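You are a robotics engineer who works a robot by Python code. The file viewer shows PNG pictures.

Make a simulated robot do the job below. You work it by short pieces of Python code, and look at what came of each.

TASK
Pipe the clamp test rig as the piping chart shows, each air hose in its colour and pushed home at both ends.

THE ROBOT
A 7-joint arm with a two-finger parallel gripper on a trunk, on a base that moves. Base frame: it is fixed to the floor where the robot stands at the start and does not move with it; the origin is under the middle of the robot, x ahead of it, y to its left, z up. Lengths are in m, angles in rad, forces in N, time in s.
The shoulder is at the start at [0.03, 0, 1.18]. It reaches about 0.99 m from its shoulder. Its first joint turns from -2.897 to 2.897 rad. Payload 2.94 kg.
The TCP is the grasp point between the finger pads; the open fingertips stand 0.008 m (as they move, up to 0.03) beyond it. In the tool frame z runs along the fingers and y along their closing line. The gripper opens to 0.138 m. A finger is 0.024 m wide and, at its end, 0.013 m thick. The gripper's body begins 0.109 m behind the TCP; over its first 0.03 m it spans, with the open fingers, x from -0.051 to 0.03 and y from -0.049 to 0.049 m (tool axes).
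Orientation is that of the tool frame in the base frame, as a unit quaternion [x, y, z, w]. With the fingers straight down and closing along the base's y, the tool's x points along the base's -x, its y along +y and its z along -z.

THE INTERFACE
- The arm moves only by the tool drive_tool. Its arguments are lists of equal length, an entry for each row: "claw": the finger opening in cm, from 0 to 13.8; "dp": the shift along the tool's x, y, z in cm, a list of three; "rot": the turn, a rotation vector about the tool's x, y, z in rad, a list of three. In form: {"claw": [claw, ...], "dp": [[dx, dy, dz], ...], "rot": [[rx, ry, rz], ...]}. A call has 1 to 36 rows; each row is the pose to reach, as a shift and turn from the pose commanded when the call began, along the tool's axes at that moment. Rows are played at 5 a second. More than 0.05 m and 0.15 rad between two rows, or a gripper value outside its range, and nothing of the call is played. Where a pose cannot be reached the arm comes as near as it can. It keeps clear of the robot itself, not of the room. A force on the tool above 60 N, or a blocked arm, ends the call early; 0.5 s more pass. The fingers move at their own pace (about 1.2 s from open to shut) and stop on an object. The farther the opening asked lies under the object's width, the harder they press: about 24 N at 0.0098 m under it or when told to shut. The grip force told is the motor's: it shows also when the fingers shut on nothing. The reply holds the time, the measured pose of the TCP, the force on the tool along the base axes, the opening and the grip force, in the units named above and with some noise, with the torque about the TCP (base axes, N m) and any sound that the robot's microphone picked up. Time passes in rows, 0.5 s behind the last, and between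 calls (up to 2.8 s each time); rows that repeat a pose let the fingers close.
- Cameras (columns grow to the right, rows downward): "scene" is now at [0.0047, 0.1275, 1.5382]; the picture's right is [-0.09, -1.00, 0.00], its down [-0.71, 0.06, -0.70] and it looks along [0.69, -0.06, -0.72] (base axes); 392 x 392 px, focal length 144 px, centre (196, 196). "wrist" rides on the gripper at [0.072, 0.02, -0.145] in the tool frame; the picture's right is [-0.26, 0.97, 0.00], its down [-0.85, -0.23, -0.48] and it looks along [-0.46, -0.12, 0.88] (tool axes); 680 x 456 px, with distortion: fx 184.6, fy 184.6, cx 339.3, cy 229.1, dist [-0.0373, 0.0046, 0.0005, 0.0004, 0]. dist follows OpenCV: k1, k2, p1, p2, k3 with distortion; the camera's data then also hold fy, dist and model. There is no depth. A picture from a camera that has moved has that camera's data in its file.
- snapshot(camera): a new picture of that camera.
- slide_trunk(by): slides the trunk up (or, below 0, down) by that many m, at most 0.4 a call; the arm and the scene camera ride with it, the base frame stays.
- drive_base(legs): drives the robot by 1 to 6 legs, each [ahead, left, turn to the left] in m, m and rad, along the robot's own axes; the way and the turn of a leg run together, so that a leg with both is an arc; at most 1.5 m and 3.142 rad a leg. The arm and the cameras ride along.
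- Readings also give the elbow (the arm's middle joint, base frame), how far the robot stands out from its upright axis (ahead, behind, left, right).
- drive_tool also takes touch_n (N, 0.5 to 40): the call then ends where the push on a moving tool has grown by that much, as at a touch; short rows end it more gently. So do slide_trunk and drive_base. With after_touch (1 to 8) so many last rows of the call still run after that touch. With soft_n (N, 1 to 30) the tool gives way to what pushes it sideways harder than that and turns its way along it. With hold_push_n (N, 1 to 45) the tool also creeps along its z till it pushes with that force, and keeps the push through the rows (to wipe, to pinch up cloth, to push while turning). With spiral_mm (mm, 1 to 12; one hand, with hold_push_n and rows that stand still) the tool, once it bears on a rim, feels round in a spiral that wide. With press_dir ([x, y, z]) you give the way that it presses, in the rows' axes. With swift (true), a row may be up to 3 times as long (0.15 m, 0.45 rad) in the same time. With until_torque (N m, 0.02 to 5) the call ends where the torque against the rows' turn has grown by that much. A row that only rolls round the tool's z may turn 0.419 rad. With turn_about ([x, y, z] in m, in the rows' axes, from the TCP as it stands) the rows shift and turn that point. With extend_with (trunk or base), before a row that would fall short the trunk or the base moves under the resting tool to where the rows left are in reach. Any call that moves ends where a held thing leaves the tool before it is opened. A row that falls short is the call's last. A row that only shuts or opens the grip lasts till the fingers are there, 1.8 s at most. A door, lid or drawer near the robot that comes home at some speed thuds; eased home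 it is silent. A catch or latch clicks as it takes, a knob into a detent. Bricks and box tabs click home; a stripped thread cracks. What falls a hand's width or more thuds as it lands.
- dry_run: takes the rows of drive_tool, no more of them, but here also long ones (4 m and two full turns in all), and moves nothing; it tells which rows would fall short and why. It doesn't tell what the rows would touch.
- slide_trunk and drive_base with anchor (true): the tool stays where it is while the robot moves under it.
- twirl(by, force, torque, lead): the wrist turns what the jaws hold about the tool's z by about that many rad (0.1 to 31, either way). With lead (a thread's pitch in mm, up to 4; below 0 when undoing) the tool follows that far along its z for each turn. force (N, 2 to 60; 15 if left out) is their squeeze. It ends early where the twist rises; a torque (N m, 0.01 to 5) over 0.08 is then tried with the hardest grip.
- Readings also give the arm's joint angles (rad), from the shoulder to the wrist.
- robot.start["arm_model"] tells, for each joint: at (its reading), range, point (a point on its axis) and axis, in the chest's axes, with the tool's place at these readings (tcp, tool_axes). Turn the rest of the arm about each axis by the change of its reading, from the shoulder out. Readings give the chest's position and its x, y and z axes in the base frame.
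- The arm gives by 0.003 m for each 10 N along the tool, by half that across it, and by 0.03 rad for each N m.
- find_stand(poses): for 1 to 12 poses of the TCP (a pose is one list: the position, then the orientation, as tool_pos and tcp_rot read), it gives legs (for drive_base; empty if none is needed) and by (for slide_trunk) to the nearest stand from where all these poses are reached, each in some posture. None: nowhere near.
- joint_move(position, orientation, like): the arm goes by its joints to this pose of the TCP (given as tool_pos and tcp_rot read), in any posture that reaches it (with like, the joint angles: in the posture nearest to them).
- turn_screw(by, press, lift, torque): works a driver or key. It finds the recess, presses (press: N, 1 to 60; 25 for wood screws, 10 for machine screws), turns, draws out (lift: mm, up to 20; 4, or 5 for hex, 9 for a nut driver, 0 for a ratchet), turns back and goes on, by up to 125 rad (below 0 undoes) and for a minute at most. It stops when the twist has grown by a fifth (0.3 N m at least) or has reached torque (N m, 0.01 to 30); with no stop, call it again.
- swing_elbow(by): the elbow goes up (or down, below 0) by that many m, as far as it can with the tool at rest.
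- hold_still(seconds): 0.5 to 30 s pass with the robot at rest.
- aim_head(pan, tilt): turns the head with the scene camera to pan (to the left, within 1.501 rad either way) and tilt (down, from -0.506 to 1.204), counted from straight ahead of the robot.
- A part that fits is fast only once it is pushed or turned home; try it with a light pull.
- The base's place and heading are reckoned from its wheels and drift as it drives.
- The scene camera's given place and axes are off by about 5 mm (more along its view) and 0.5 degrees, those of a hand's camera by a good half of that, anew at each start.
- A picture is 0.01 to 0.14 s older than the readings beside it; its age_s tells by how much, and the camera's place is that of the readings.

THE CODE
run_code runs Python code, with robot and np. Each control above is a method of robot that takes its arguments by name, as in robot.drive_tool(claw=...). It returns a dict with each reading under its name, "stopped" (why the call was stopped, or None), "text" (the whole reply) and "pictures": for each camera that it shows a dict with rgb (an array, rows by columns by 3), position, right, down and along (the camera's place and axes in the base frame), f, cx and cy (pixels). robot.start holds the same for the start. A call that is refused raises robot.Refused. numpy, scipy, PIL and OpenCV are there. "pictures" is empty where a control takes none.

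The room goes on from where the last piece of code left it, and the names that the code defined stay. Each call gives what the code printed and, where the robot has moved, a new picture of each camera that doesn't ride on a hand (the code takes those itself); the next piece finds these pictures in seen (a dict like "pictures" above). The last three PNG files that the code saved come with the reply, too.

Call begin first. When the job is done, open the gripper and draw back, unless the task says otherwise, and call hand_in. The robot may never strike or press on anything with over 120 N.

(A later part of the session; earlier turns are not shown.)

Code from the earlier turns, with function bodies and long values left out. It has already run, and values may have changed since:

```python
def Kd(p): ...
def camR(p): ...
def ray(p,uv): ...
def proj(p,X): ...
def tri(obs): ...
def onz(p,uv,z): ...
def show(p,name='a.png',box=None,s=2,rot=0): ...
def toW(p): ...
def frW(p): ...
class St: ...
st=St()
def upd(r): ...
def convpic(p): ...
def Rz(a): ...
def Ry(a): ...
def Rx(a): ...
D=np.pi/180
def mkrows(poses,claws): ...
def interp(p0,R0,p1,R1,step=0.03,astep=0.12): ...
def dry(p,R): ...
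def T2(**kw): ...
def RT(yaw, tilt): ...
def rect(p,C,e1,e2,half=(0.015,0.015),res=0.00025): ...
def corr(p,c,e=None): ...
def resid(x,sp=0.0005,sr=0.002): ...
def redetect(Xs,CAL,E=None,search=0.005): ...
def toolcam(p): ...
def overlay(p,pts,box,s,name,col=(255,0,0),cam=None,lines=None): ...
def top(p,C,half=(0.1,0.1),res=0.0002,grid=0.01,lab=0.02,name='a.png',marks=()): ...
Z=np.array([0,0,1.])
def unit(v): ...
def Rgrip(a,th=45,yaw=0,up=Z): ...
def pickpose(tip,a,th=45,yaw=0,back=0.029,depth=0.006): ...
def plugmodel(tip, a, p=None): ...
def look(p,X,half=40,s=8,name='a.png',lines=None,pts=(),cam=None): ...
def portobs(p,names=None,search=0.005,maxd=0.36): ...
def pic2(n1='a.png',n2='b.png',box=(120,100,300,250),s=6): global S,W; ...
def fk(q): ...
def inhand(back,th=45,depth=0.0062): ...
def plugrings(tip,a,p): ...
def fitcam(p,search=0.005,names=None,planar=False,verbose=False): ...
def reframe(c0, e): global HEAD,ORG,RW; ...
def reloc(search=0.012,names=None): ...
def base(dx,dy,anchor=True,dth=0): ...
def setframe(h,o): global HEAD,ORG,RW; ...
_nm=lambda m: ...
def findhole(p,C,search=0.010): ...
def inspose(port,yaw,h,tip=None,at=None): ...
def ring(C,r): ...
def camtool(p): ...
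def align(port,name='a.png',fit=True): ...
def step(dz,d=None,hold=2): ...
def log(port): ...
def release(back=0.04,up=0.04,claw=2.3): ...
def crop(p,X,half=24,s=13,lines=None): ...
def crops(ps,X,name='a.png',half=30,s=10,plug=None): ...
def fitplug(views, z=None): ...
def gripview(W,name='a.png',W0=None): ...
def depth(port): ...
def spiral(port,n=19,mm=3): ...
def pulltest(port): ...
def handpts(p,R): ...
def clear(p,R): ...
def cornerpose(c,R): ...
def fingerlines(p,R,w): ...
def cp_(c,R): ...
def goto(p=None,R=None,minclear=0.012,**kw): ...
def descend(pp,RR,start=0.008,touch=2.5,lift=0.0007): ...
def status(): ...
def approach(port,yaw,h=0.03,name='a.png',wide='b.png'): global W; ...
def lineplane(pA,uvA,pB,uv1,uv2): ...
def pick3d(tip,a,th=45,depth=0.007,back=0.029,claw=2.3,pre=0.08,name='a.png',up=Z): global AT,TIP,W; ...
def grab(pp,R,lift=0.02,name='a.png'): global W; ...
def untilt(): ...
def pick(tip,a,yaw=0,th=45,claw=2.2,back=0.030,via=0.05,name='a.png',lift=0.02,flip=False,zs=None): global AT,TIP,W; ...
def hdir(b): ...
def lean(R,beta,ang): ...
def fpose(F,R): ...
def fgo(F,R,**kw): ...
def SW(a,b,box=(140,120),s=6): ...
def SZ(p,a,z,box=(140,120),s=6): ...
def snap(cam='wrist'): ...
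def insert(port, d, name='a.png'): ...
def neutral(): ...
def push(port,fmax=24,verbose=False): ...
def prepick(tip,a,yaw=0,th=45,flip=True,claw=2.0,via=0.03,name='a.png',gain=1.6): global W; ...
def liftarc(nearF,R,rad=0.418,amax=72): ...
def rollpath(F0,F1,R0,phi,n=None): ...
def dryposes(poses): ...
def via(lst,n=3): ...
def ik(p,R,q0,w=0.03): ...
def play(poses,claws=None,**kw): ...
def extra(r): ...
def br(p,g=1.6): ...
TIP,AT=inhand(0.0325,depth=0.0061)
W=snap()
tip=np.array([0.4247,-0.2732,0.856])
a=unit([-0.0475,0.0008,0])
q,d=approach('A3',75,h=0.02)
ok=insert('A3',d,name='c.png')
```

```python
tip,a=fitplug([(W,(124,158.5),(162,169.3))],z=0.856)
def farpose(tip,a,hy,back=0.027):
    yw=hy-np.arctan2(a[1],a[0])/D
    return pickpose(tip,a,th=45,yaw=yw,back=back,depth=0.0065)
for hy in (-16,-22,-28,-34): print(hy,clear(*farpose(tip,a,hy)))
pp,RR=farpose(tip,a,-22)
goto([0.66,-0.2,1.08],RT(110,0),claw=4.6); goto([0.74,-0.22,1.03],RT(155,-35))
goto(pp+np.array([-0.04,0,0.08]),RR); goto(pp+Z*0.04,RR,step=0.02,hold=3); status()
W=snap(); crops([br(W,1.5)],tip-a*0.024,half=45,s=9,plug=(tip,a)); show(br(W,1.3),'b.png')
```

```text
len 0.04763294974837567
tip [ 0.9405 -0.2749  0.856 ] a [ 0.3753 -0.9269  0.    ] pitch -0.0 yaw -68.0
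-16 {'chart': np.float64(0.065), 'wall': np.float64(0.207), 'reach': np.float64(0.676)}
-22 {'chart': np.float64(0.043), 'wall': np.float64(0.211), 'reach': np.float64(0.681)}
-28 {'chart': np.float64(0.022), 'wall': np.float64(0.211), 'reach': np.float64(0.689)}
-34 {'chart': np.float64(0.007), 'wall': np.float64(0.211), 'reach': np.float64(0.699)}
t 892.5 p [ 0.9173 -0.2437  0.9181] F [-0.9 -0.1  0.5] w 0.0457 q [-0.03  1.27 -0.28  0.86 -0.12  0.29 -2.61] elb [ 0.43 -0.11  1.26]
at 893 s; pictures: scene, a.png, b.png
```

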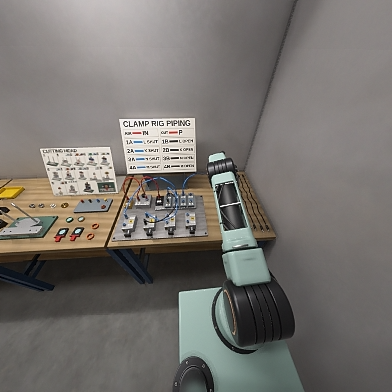

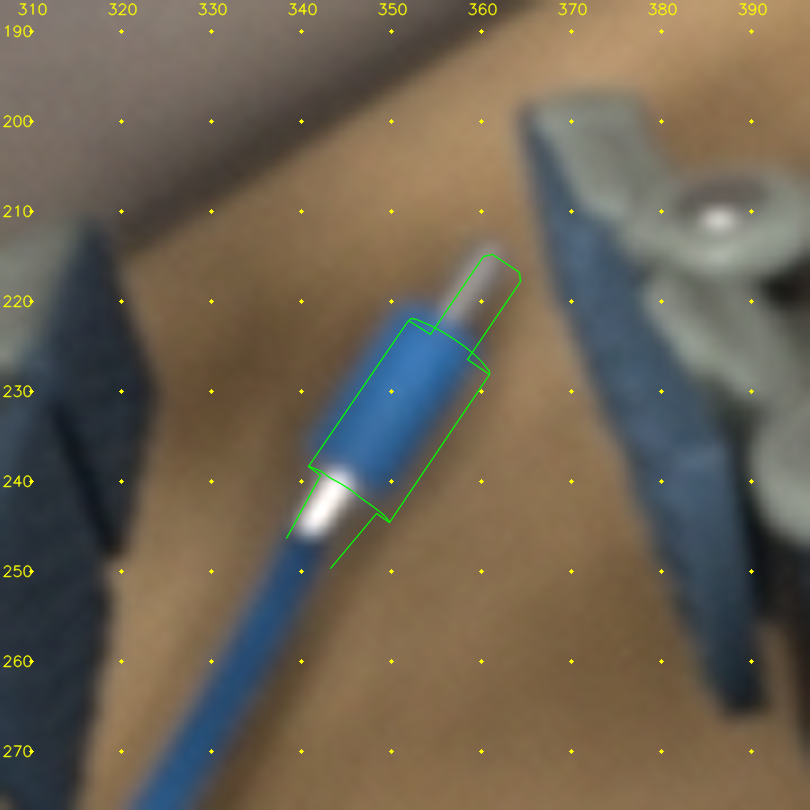

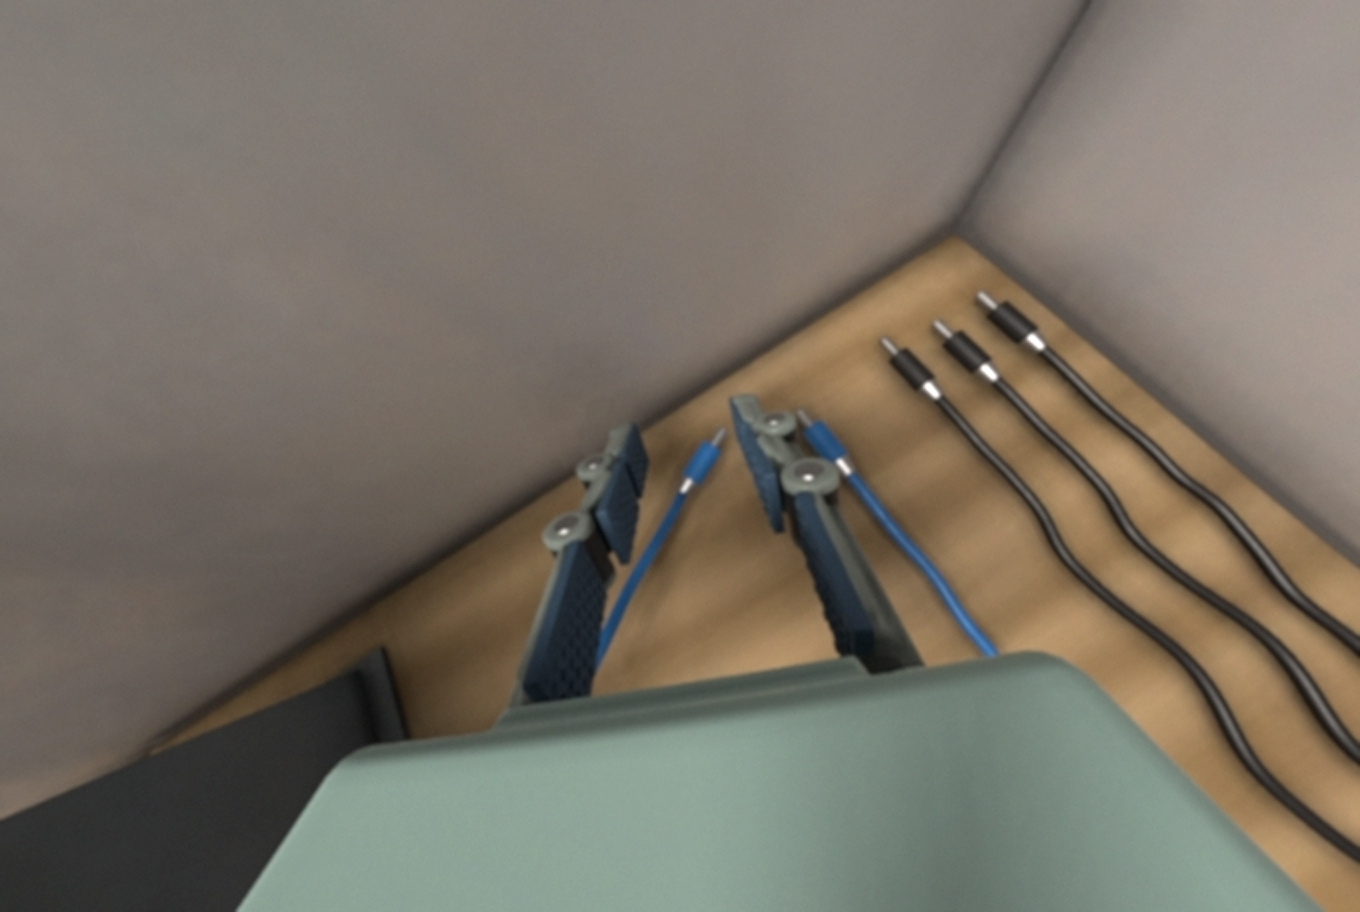

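```python
tip,a=fitplug([(W,(361.3,213.8),(340.3,245.8))],z=0.856)
def swing(tip,a,hy,back=0.030):
    global W,TIP,AT
    pp,RR=farpose(tip,a,hy,back); print(pp,clear(pp,RR))
    goto(pp+Z*0.012,RR,step=0.012,hold=1)
    r=goto(pp+Z*0.0015,RR,step=0.002,touch_n=2.5); print(r['stopped'])
    if r['stopped']: goto(st.cp+Z*0.002)
    TIP,AT=inhand(0.027,depth=0.005)
    for c in (3.0,2.0,0,2.0):
        goto(claw=c,hold=3); print(st.w,st.F.round(1))
    W=br(snap(),1.4); crops([W],st.p+st.R@(TIP-AT*0.024),half=32,s=12); status()
swing(tip,a,-22)
```

```text
len 0.04684962993136182
tip [ 0.9437 -0.2752  0.856 ] a [ 0.3926 -0.9197  0.    ] pitch -0.0 yaw -66.9
[ 0.9203 -0.2429  0.879 ] {'chart': np.float64(0.04), 'wall': np.float64(0.214), 'reach': np.float64(0.681)}
None
0.0294 [-0.1 -0.4  0.3]
0.0198 [ 0.  -0.7  0.4]
0.0127 [-0.5  0.1  0.2]
0.0199 [0.1 0.  0. ]
t 900.0 p [ 0.9195 -0.2434  0.8807] F [0.1 0.  0. ] w 0.0199 q [-0.02  1.36 -0.29  0.79 -0.13  0.27 -2.57] elb [ 0.43 -0.11  1.22]
at 900 s; pictures: scene, a.png
```

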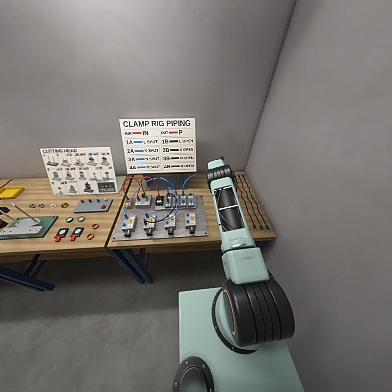

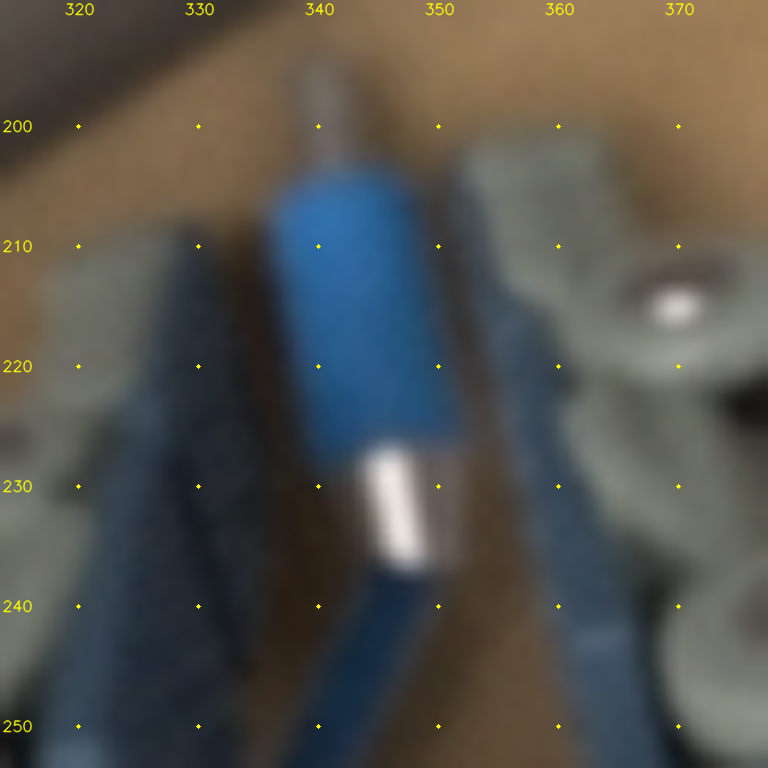

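```python
tip,a=fitplug([(W,(339.6,193.8),(347.6,237.0))],z=0.856)
ok=pick(tip,a,yaw=-22-np.arctan2(a[1],a[0])/D,back=0.0305,claw=2.0,via=0.008,name='c.png'); print(ok)
if ok:
    way=[([0.85,-0.27,0.94],RT(150,-45)),([0.72,-0.27,1.03],RT(120,-30)),([0.60,-0.20,1.10],RT(80,-5)),([0.53,-0.08,1.10],RT(55,25))]
    print(dryposes(via(way)))
    for F,R in way: fgo(F,R)
    pic2()
```

```text
len 0.04810800058628255
tip [ 0.9635 -0.2609  0.856 ] a [ 0.9189 -0.3945  0.    ] pitch -0.0 yaw -23.2
pick [ 0.9239 -0.2441  0.879 ] {'chart': np.float64(0.04), 'wall': np.float64(0.213), 'reach': np.float64(0.685)}
touch dz -0.001
t 906.2 p [ 0.9226 -0.2431  0.8985] F [-0.3  0.2 -0.3] w 0.0129 q [-0.02  1.33 -0.27  0.79 -0.14  0.3  -2.58] elb [ 0.43 -0.12  1.24] 
True
every row is in reach
t 907.7 p [ 0.8551 -0.2716  0.9652] F [ 0.7 -0.4 -0.2] w 0.0129 q [-0.14  1.05 -0.43  1.22 -0.15  0.22 -2.43] elb [ 0.4  -0.09  1.33] 
t 909.7 p [ 0.7256 -0.2782  1.053 ] F [0.6 0.1 0.7] w 0.0129 q [-0.28  0.81 -0.6   1.35 -0.01  0.77 -2.17] elb [ 0.35 -0.05  1.41] 
t 911.7 p [ 0.5976 -0.2171  1.1149] F [ 1.1 -0.1  1.3] w 0.0129 q [-0.29  0.56 -0.64  1.46  0.25  1.22 -1.76] elb [ 0.29 -0.07  1.47] 
t 913.8 p [ 0.5169 -0.099   1.1046] F [-0.4 -0.1  0. ] w 0.0129 q [-0.31  0.17 -0.56  2.07  0.67  0.87 -1.62] elb [ 0.16 -0.1   1.53]
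at 914 s; pictures: scene, c.png, a.png, b.png
```

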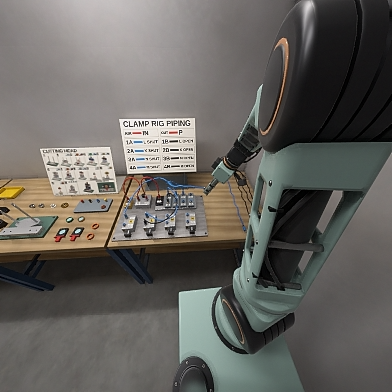

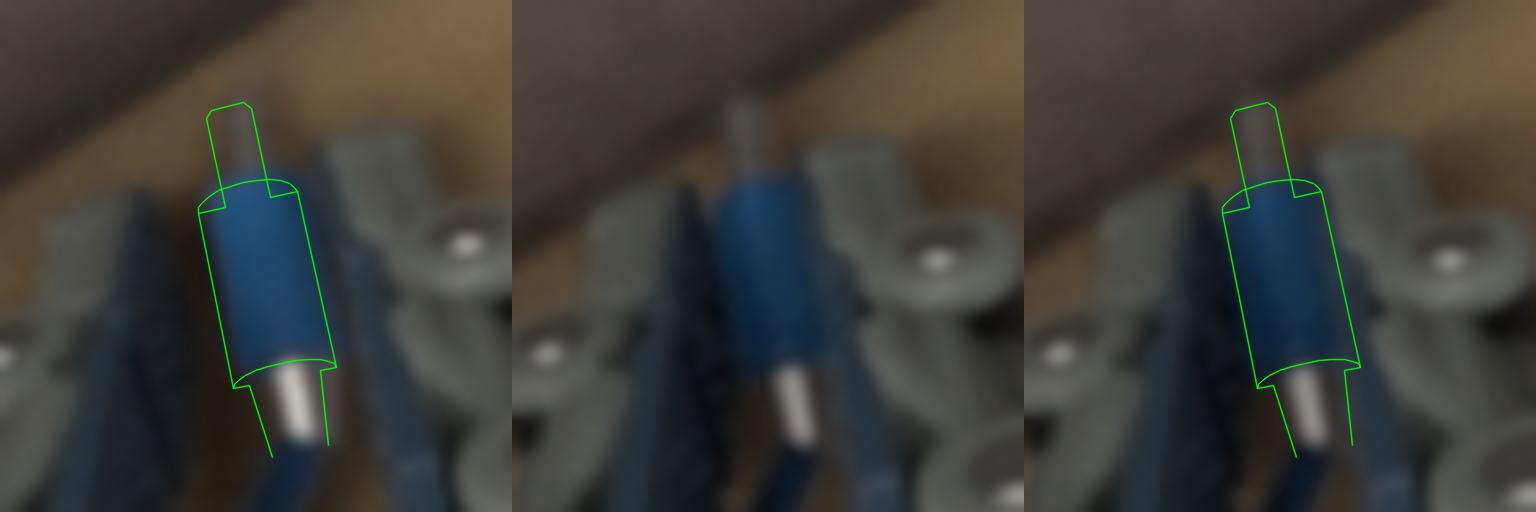

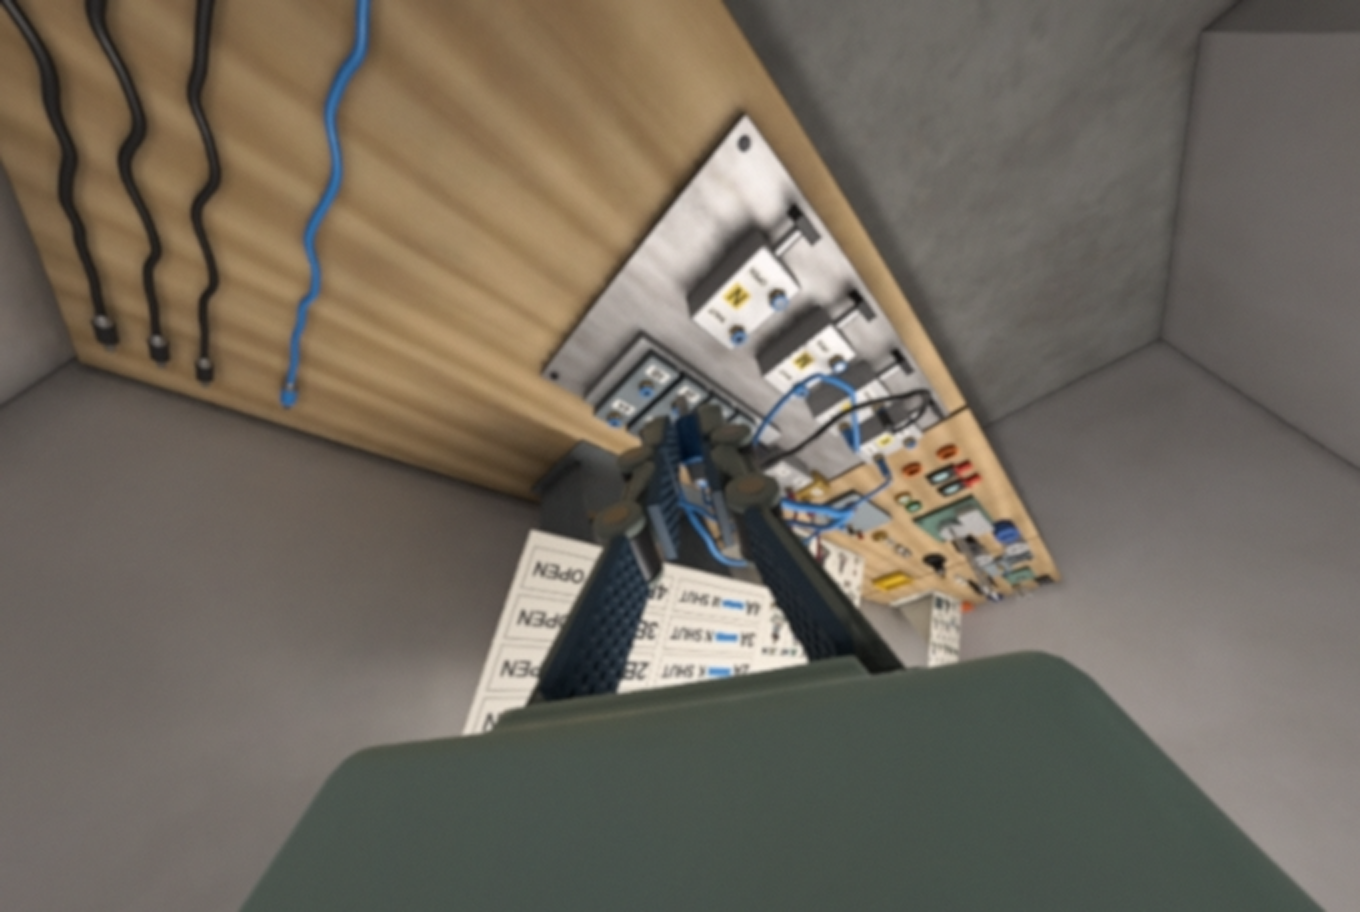

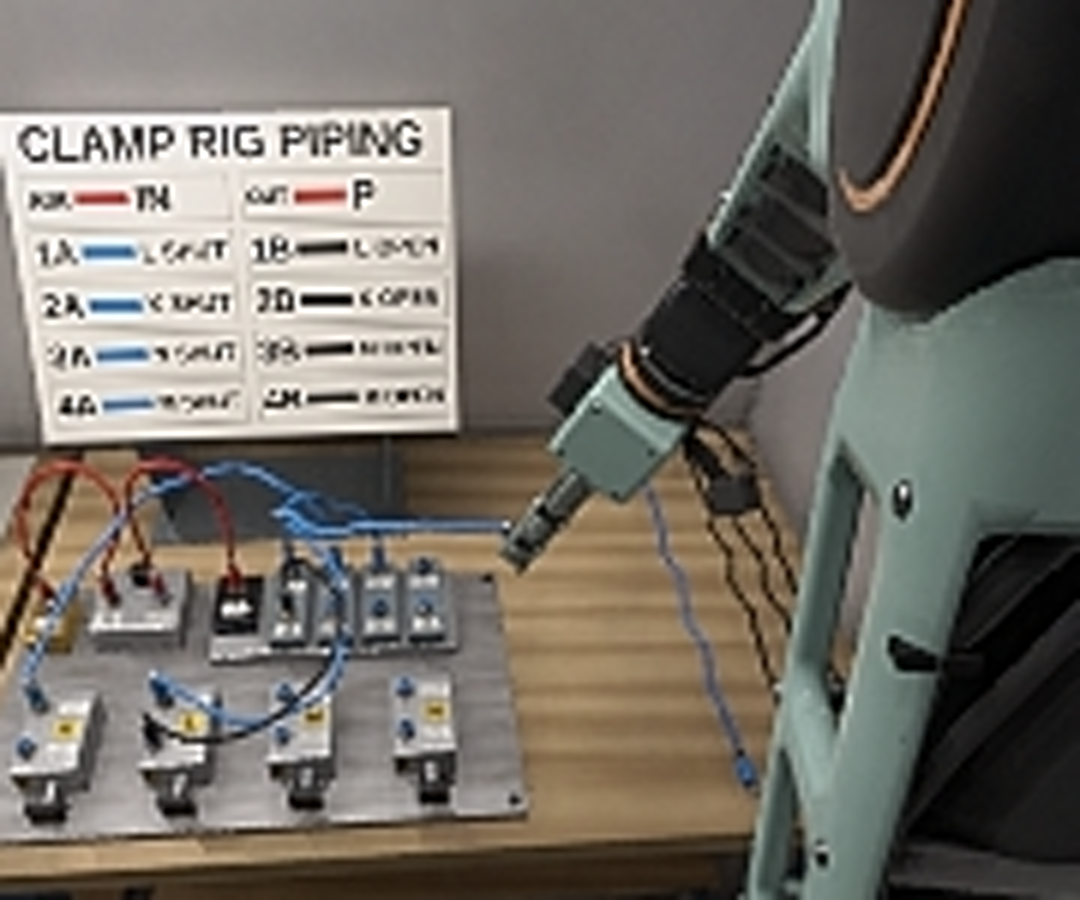

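```python
TIP,AT=inhand(0.031,depth=0.0061)
fgo([0.52,-0.02,1.03],RT(55,45),hold=3)
p=reloc(0.006)
q,d=approach('NS',55,h=0.025)
```

```text
t 916.7 p [ 0.5072 -0.039   1.0265] F [-0.4  0.1 -0.4] w 0.0129 q [-0.15  0.34 -0.44  2.35  1.5   0.86 -2.47] elb [ 0.22 -0.11  1.51] 
fitcam 6 [-1.6 -1.6 -0.5 -0.8 -0.5  2.1] rms 0.09
t 917.8 p [ 0.5112 -0.0159  0.9808] F [-0.9 -1.1  0.3] w 0.0129 q [-0.17  0.47 -0.37  2.36  1.7   0.84 -2.63] elb [ 0.26 -0.1   1.49] 
t 918.9 p [ 0.511  -0.0155  0.9624] F [ 0.1 -0.3 -0.5] w 0.0129 q [-0.16  0.53 -0.35  2.35  1.76  0.86 -2.7 ] elb [ 0.28 -0.1   1.48] 
fitcam 3 [ 2.4 -0.5 -0.9 -1.9 -0.2 -0.5] rms 0.06
tip-port: cam [1.4 0.8 5.3]  read [ 0.5 -0.2  5.4]  cmd [ 0.2 -0.1  5.2] axis [ 0.0034 -0.0032 -1.    ]
at 919 s; pictures: scene, b.png, a.png
```

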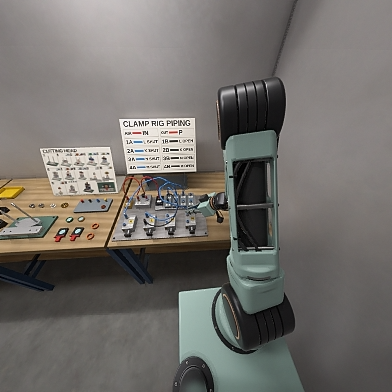

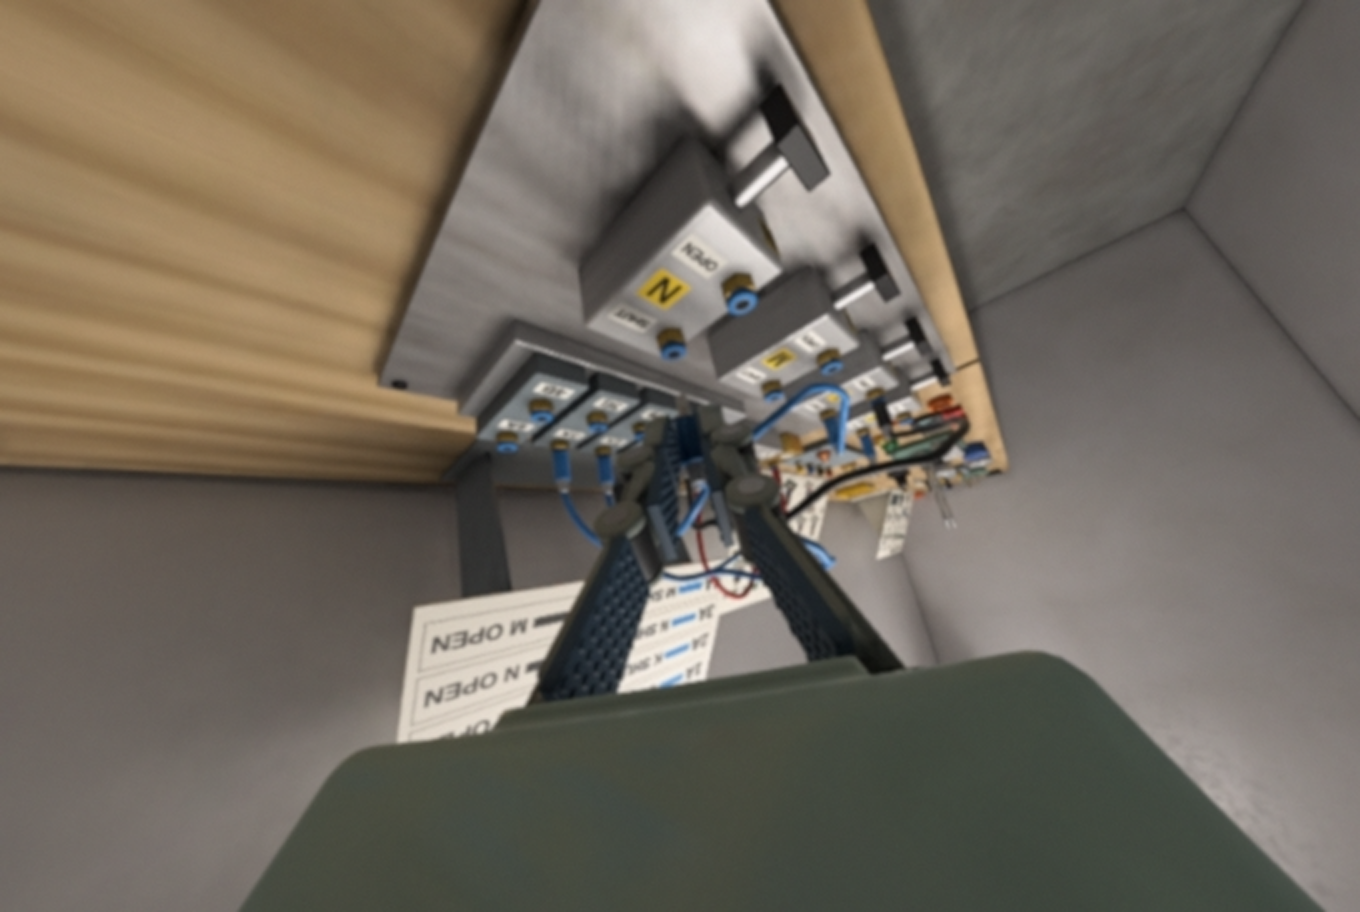

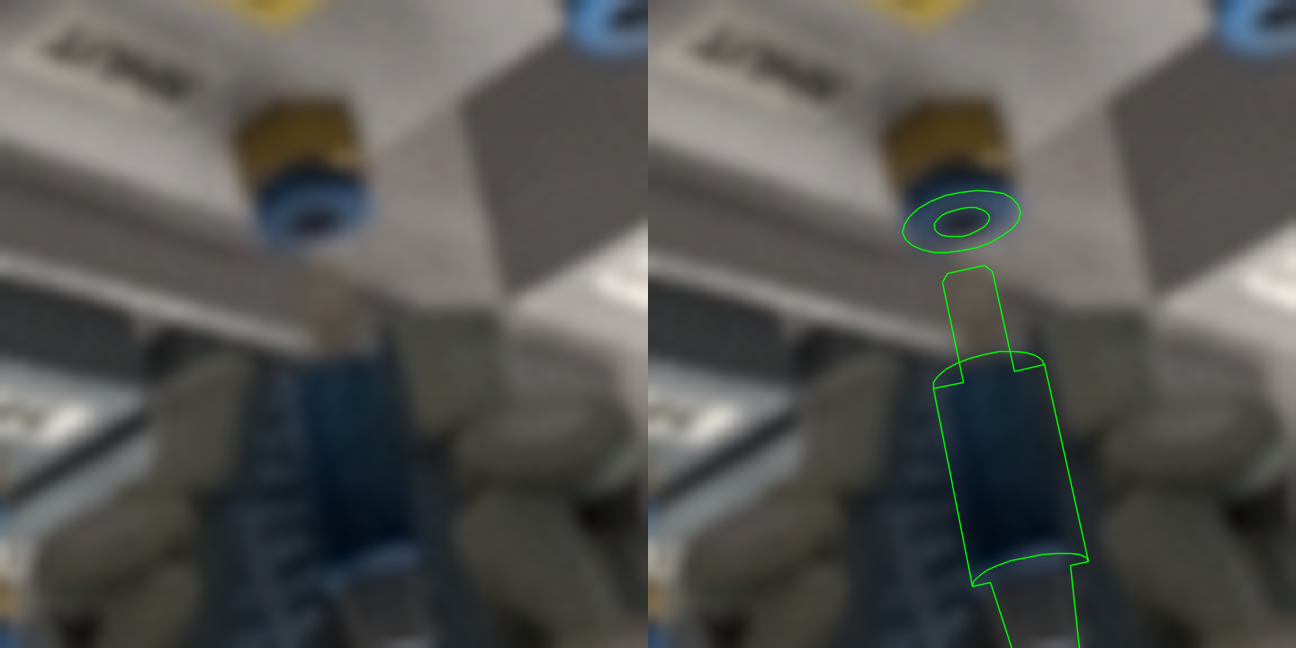

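```python
ok=insert('NS',d,name='c.png')
if ok:
    release(0.04,0.06)
    goto([0.51,-0.08,1.08],RT(45,20)); status()
    goto([0.55,-0.06,1.12],RT(20,0),hold=2); status()
    pic2()
```

```text
try 0 0
1:-0 -1:-0 -2:0 -4:2 -5:3 -7:5 -8:4 -10:4 -11:7 -13:10 -14:11 -16:15 -17:16 -19:12['heard: snap']
 cmd [  0.  -0. -19.] read [ -0.1   0.4 -13.5] F [-0.   0.3 11.8] T [ 0.29 -0.16  0.01] w 0.0129 ['heard: snap']
 cmd [  0.  -0. -11.] read [ -0.6  -0.4 -15.6] F [ 1.5 -0.2 -7.3] T [-0.2   0.1  -0.01] w 0.0129 []
HELD
fitcam 4 [ 0.4  0.2 -0.3 -0.5  0.4 -0.6] rms 0.19
tip-port: cam [  0.3   0.5 -15.2]  read [ -0.5  -0.2 -15.6]  cmd [  0.   -0.  -14.1] axis [-0.0032  0.0002 -1.    ]
RESULT NS ok
t 938.1 p [ 0.4861 -0.0494  1.0069] F [-0.4  0.4  0.3] w 0.023 q [-0.11  0.37 -0.43  2.4   1.54  0.88 -2.58] elb [ 0.23 -0.11  1.51] 
t 939.4 p [ 0.511  -0.0802  1.0793] F [ 0.3 -0.2 -0.8] w 0.023 q [-0.44  0.17 -0.57  2.12  0.57  0.72 -1.29] elb [ 0.16 -0.1   1.53] 
t 941.0 p [ 0.5493 -0.0588  1.1205] F [ 0.1 -0.1  0. ] w 0.023 q [-0.66  0.41 -0.7   1.67  0.28  1.16 -0.46] elb [ 0.22 -0.03  1.5 ]
at 941 s; pictures: scene, c.png, a.png, b.png
```

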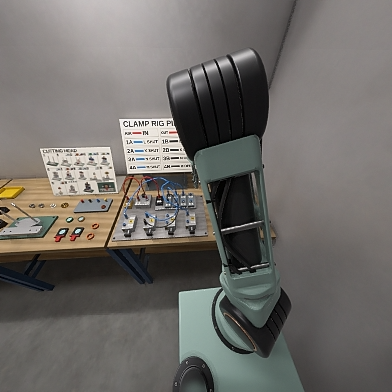

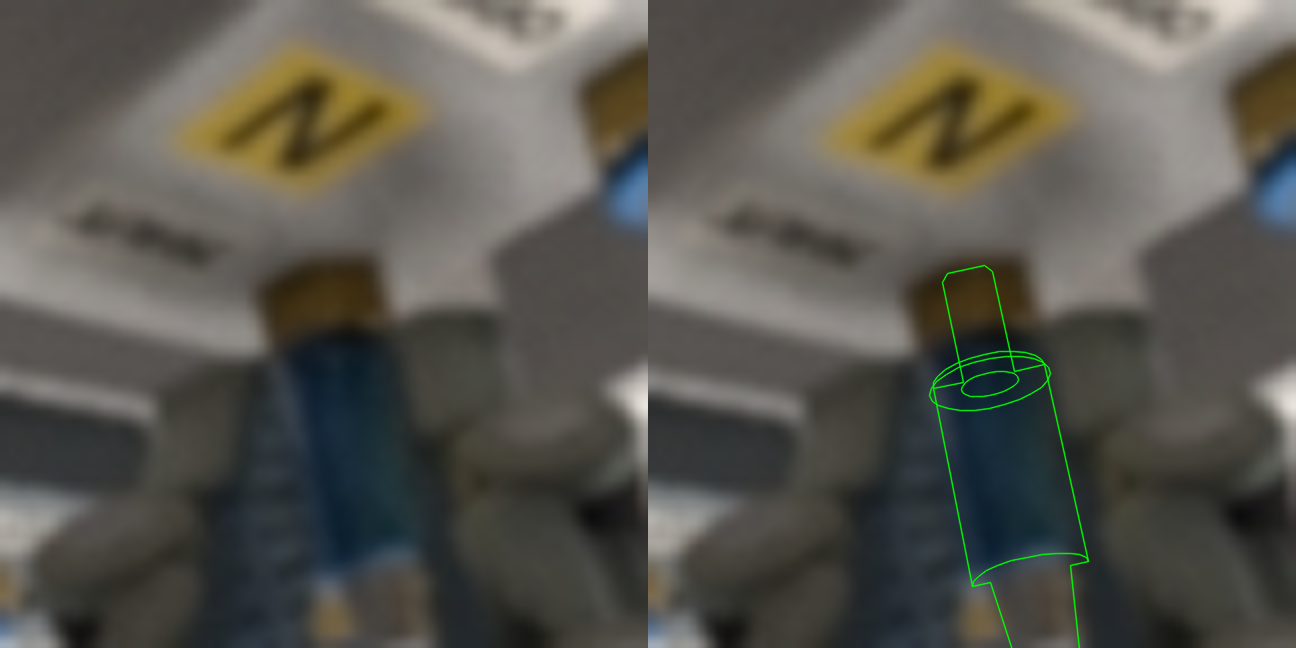

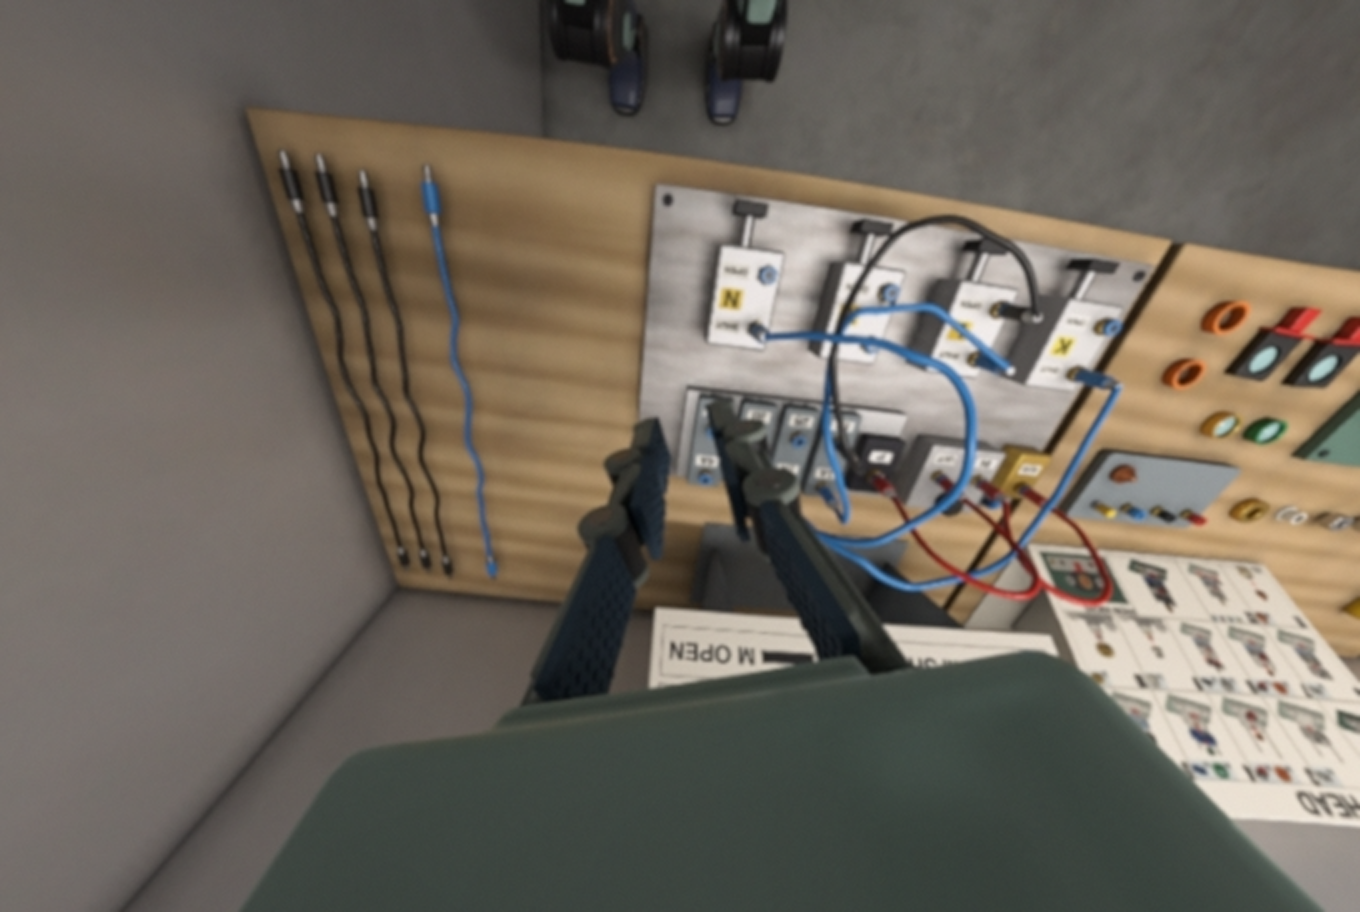

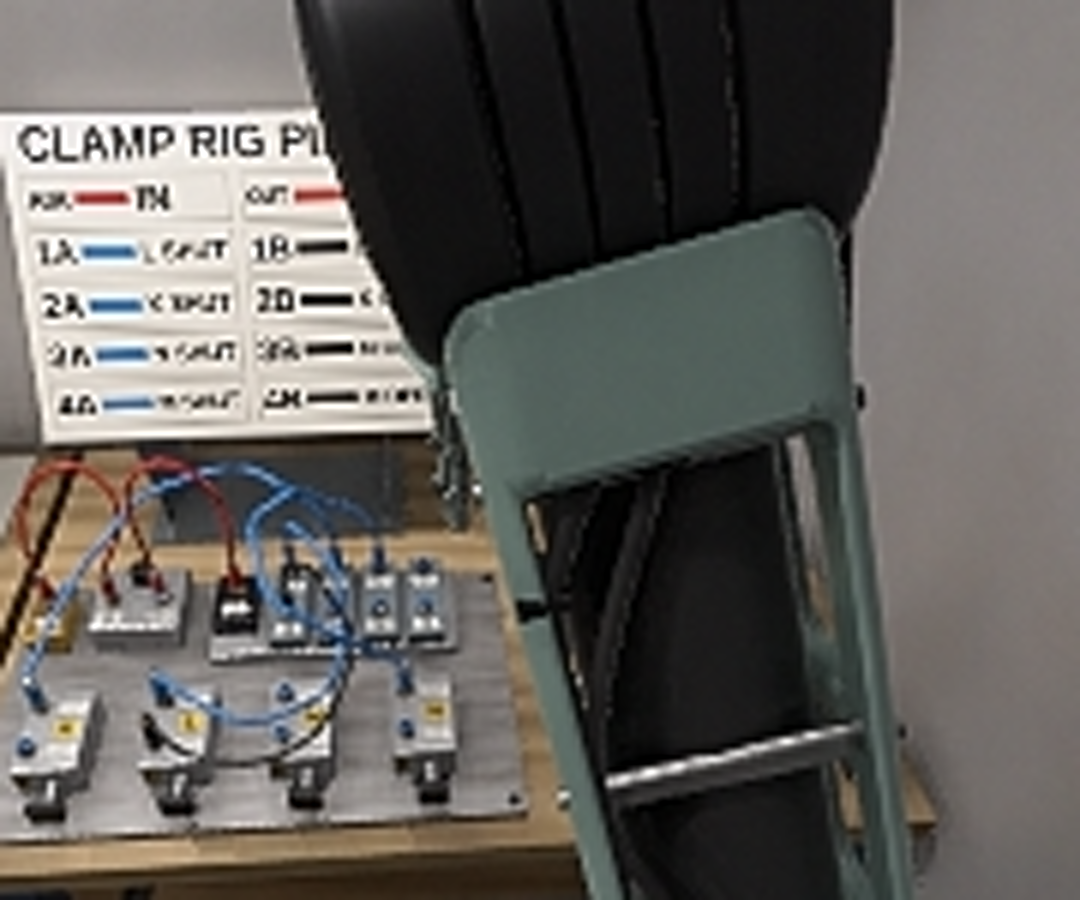

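```python
goto([0.48,-0.24,1.02],RT(0,-20))
goto([0.462,-0.304,0.95],RT(0,-30),hold=3); status()
W=snap(); top(W,np.array([0.44,-0.305,0.856]),half=(0.03,0.04),res=0.0001)
```

```text
t 944.4 p [ 0.4605 -0.3042  0.9502] F [ 0.9 -0.8  0.1] w 0.023 q [-0.12  0.95 -0.72  1.53  0.34  1.33 -0.65] elb [ 0.38 -0.1   1.37]
at 944 s; pictures: scene, a.png
```

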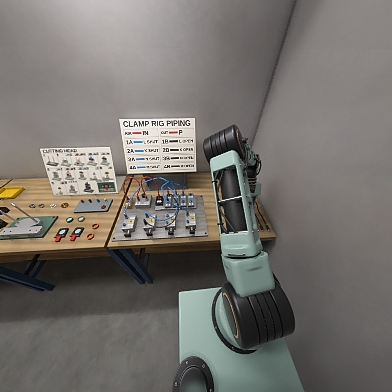

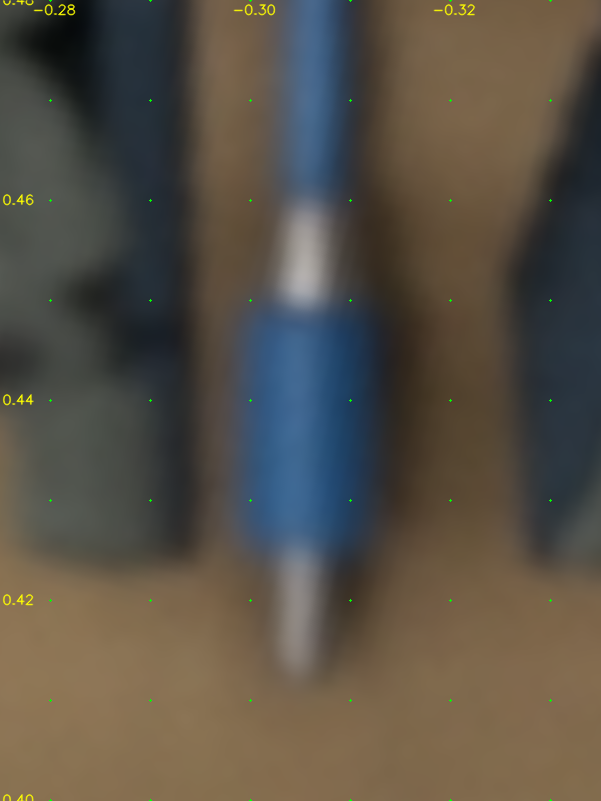

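```python
tip=np.array([0.412,-0.305,0.856]); a=unit([-0.0475,0.0012,0])
ok=pick(tip,a,back=0.0315,claw=2.1,name='c.png'); print(ok)
if ok:
    fgo([0.475,-0.29,0.97],RT(5,-30))
    fgo([0.51,-0.23,1.03],RT(22,10))
    fgo([0.57,-0.15,1.04],RT(50,40))
    fgo([0.655,-0.07,1.02],RT(68,45),hold=3)
    pic2()
```

```text
pick [ 0.456  -0.3061  0.879 ] {'chart': np.float64(0.208), 'wall': np.float64(0.101), 'reach': np.float64(0.619)}
touch dz 0.0003
t 951.5 p [ 0.4555 -0.3064  0.8988] F [ 0.1 -0.7  0.2] w 0.0134 q [-0.03  1.21 -0.64  1.25  0.29  1.56 -0.57] elb [ 0.42 -0.13  1.29] 
True
t 952.9 p [ 0.4662 -0.2905  0.9903] F [-0.1 -0.4 -0.3] w 0.0134 q [-0.17  0.86 -0.7   1.53  0.25  1.38 -0.66] elb [ 0.36 -0.09  1.4 ] 
t 954.9 p [ 0.4906 -0.2391  1.0408] F [-0.3 -0.1 -1.1] w 0.0134 q [-0.17  0.29 -0.6   2.08  0.43  0.74 -1.09] elb [ 0.2  -0.11  1.52] 
t 956.6 p [ 0.5553 -0.1674  1.0403] F [-0.6 -0.1  0.4] w 0.0134 q [ 0.21  0.41 -0.29  2.07  1.16  0.9  -2.21] elb [ 0.24 -0.16  1.5 ] 
t 958.8 p [ 0.6448 -0.0923  1.0152] F [-0.4  0.7 -0.6] w 0.0134 q [ 0.18  0.7  -0.17  1.68  1.11  1.05 -2.21] elb [ 0.33 -0.17  1.43]
at 959 s; pictures: scene, c.png, a.png, b.png
```

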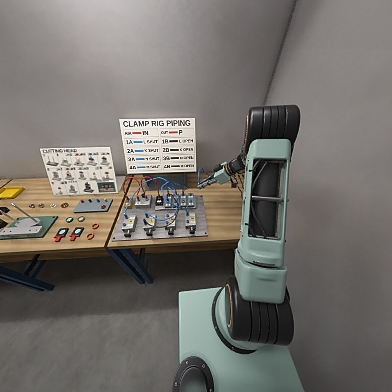

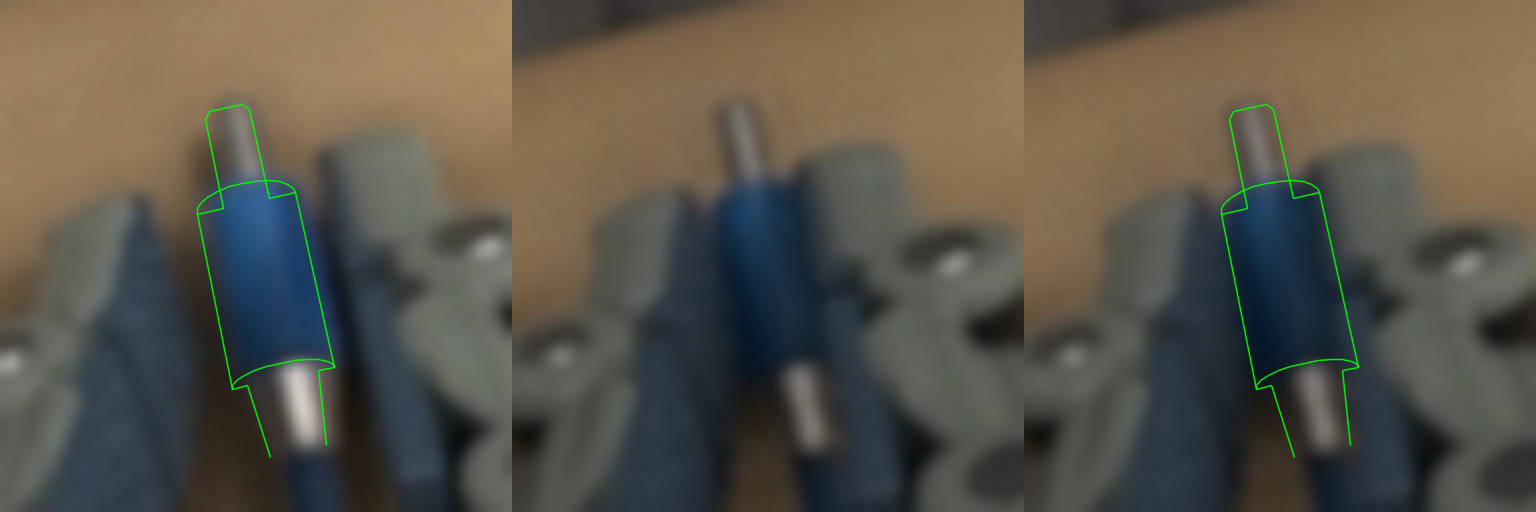

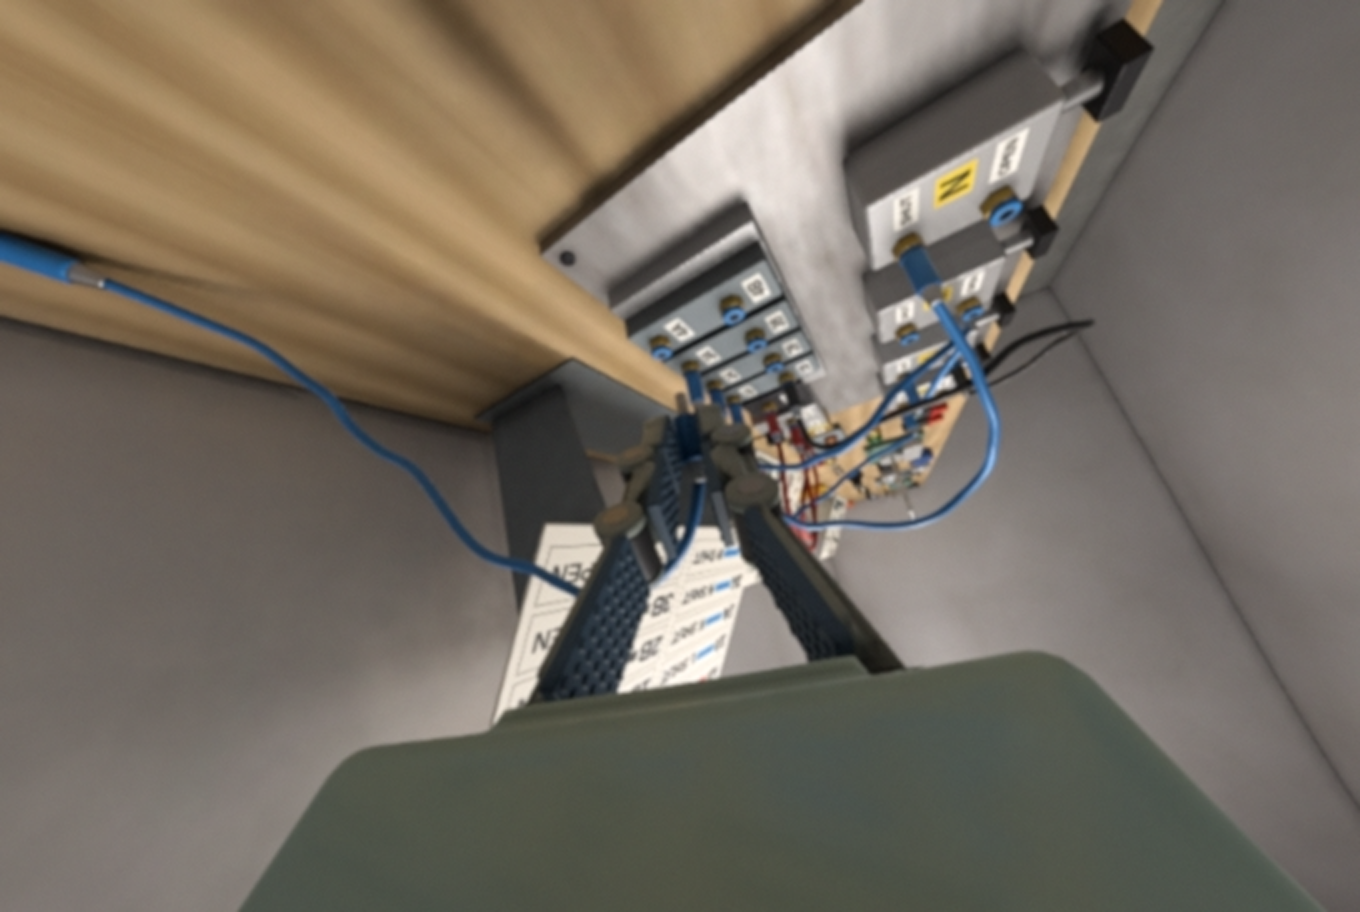

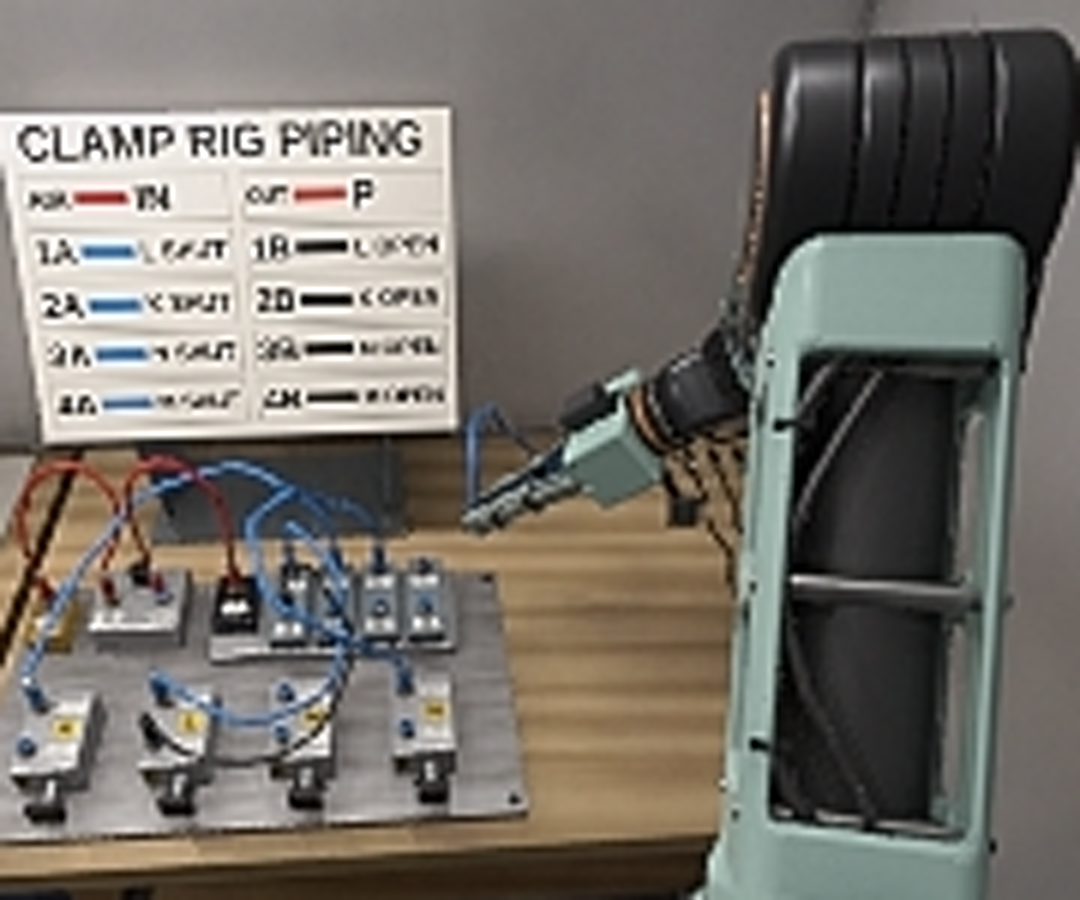

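```python
q,d=approach('A4',75,h=0.02,wide=None)
```

```text
t 963.0 p [ 0.6814 -0.0473  0.9743] F [-1.1 -0.6 -0.6] w 0.0134 q [ 0.12  0.88 -0.12  1.47  1.07  1.07 -2.18] elb [ 0.37 -0.16  1.39] 
t 964.1 p [ 0.6814 -0.047   0.957 ] F [-1.1 -0.6  0.3] w 0.0134 q [ 0.12  0.91 -0.14  1.47  1.09  1.06 -2.21] elb [ 0.37 -0.16  1.38] 
fitcam 4 [ 0.3 -0.8 -0.4 -0.5  0.1  0.5] rms 0.13
tip-port: cam [ 0.8 -0.1  3.9]  read [ 0.1 -0.3  3.5]  cmd [ 0.1 -0.1  4.3] axis [ 0.0007 -0.0025 -1.    ]
at 964 s; pictures: scene, a.png
```

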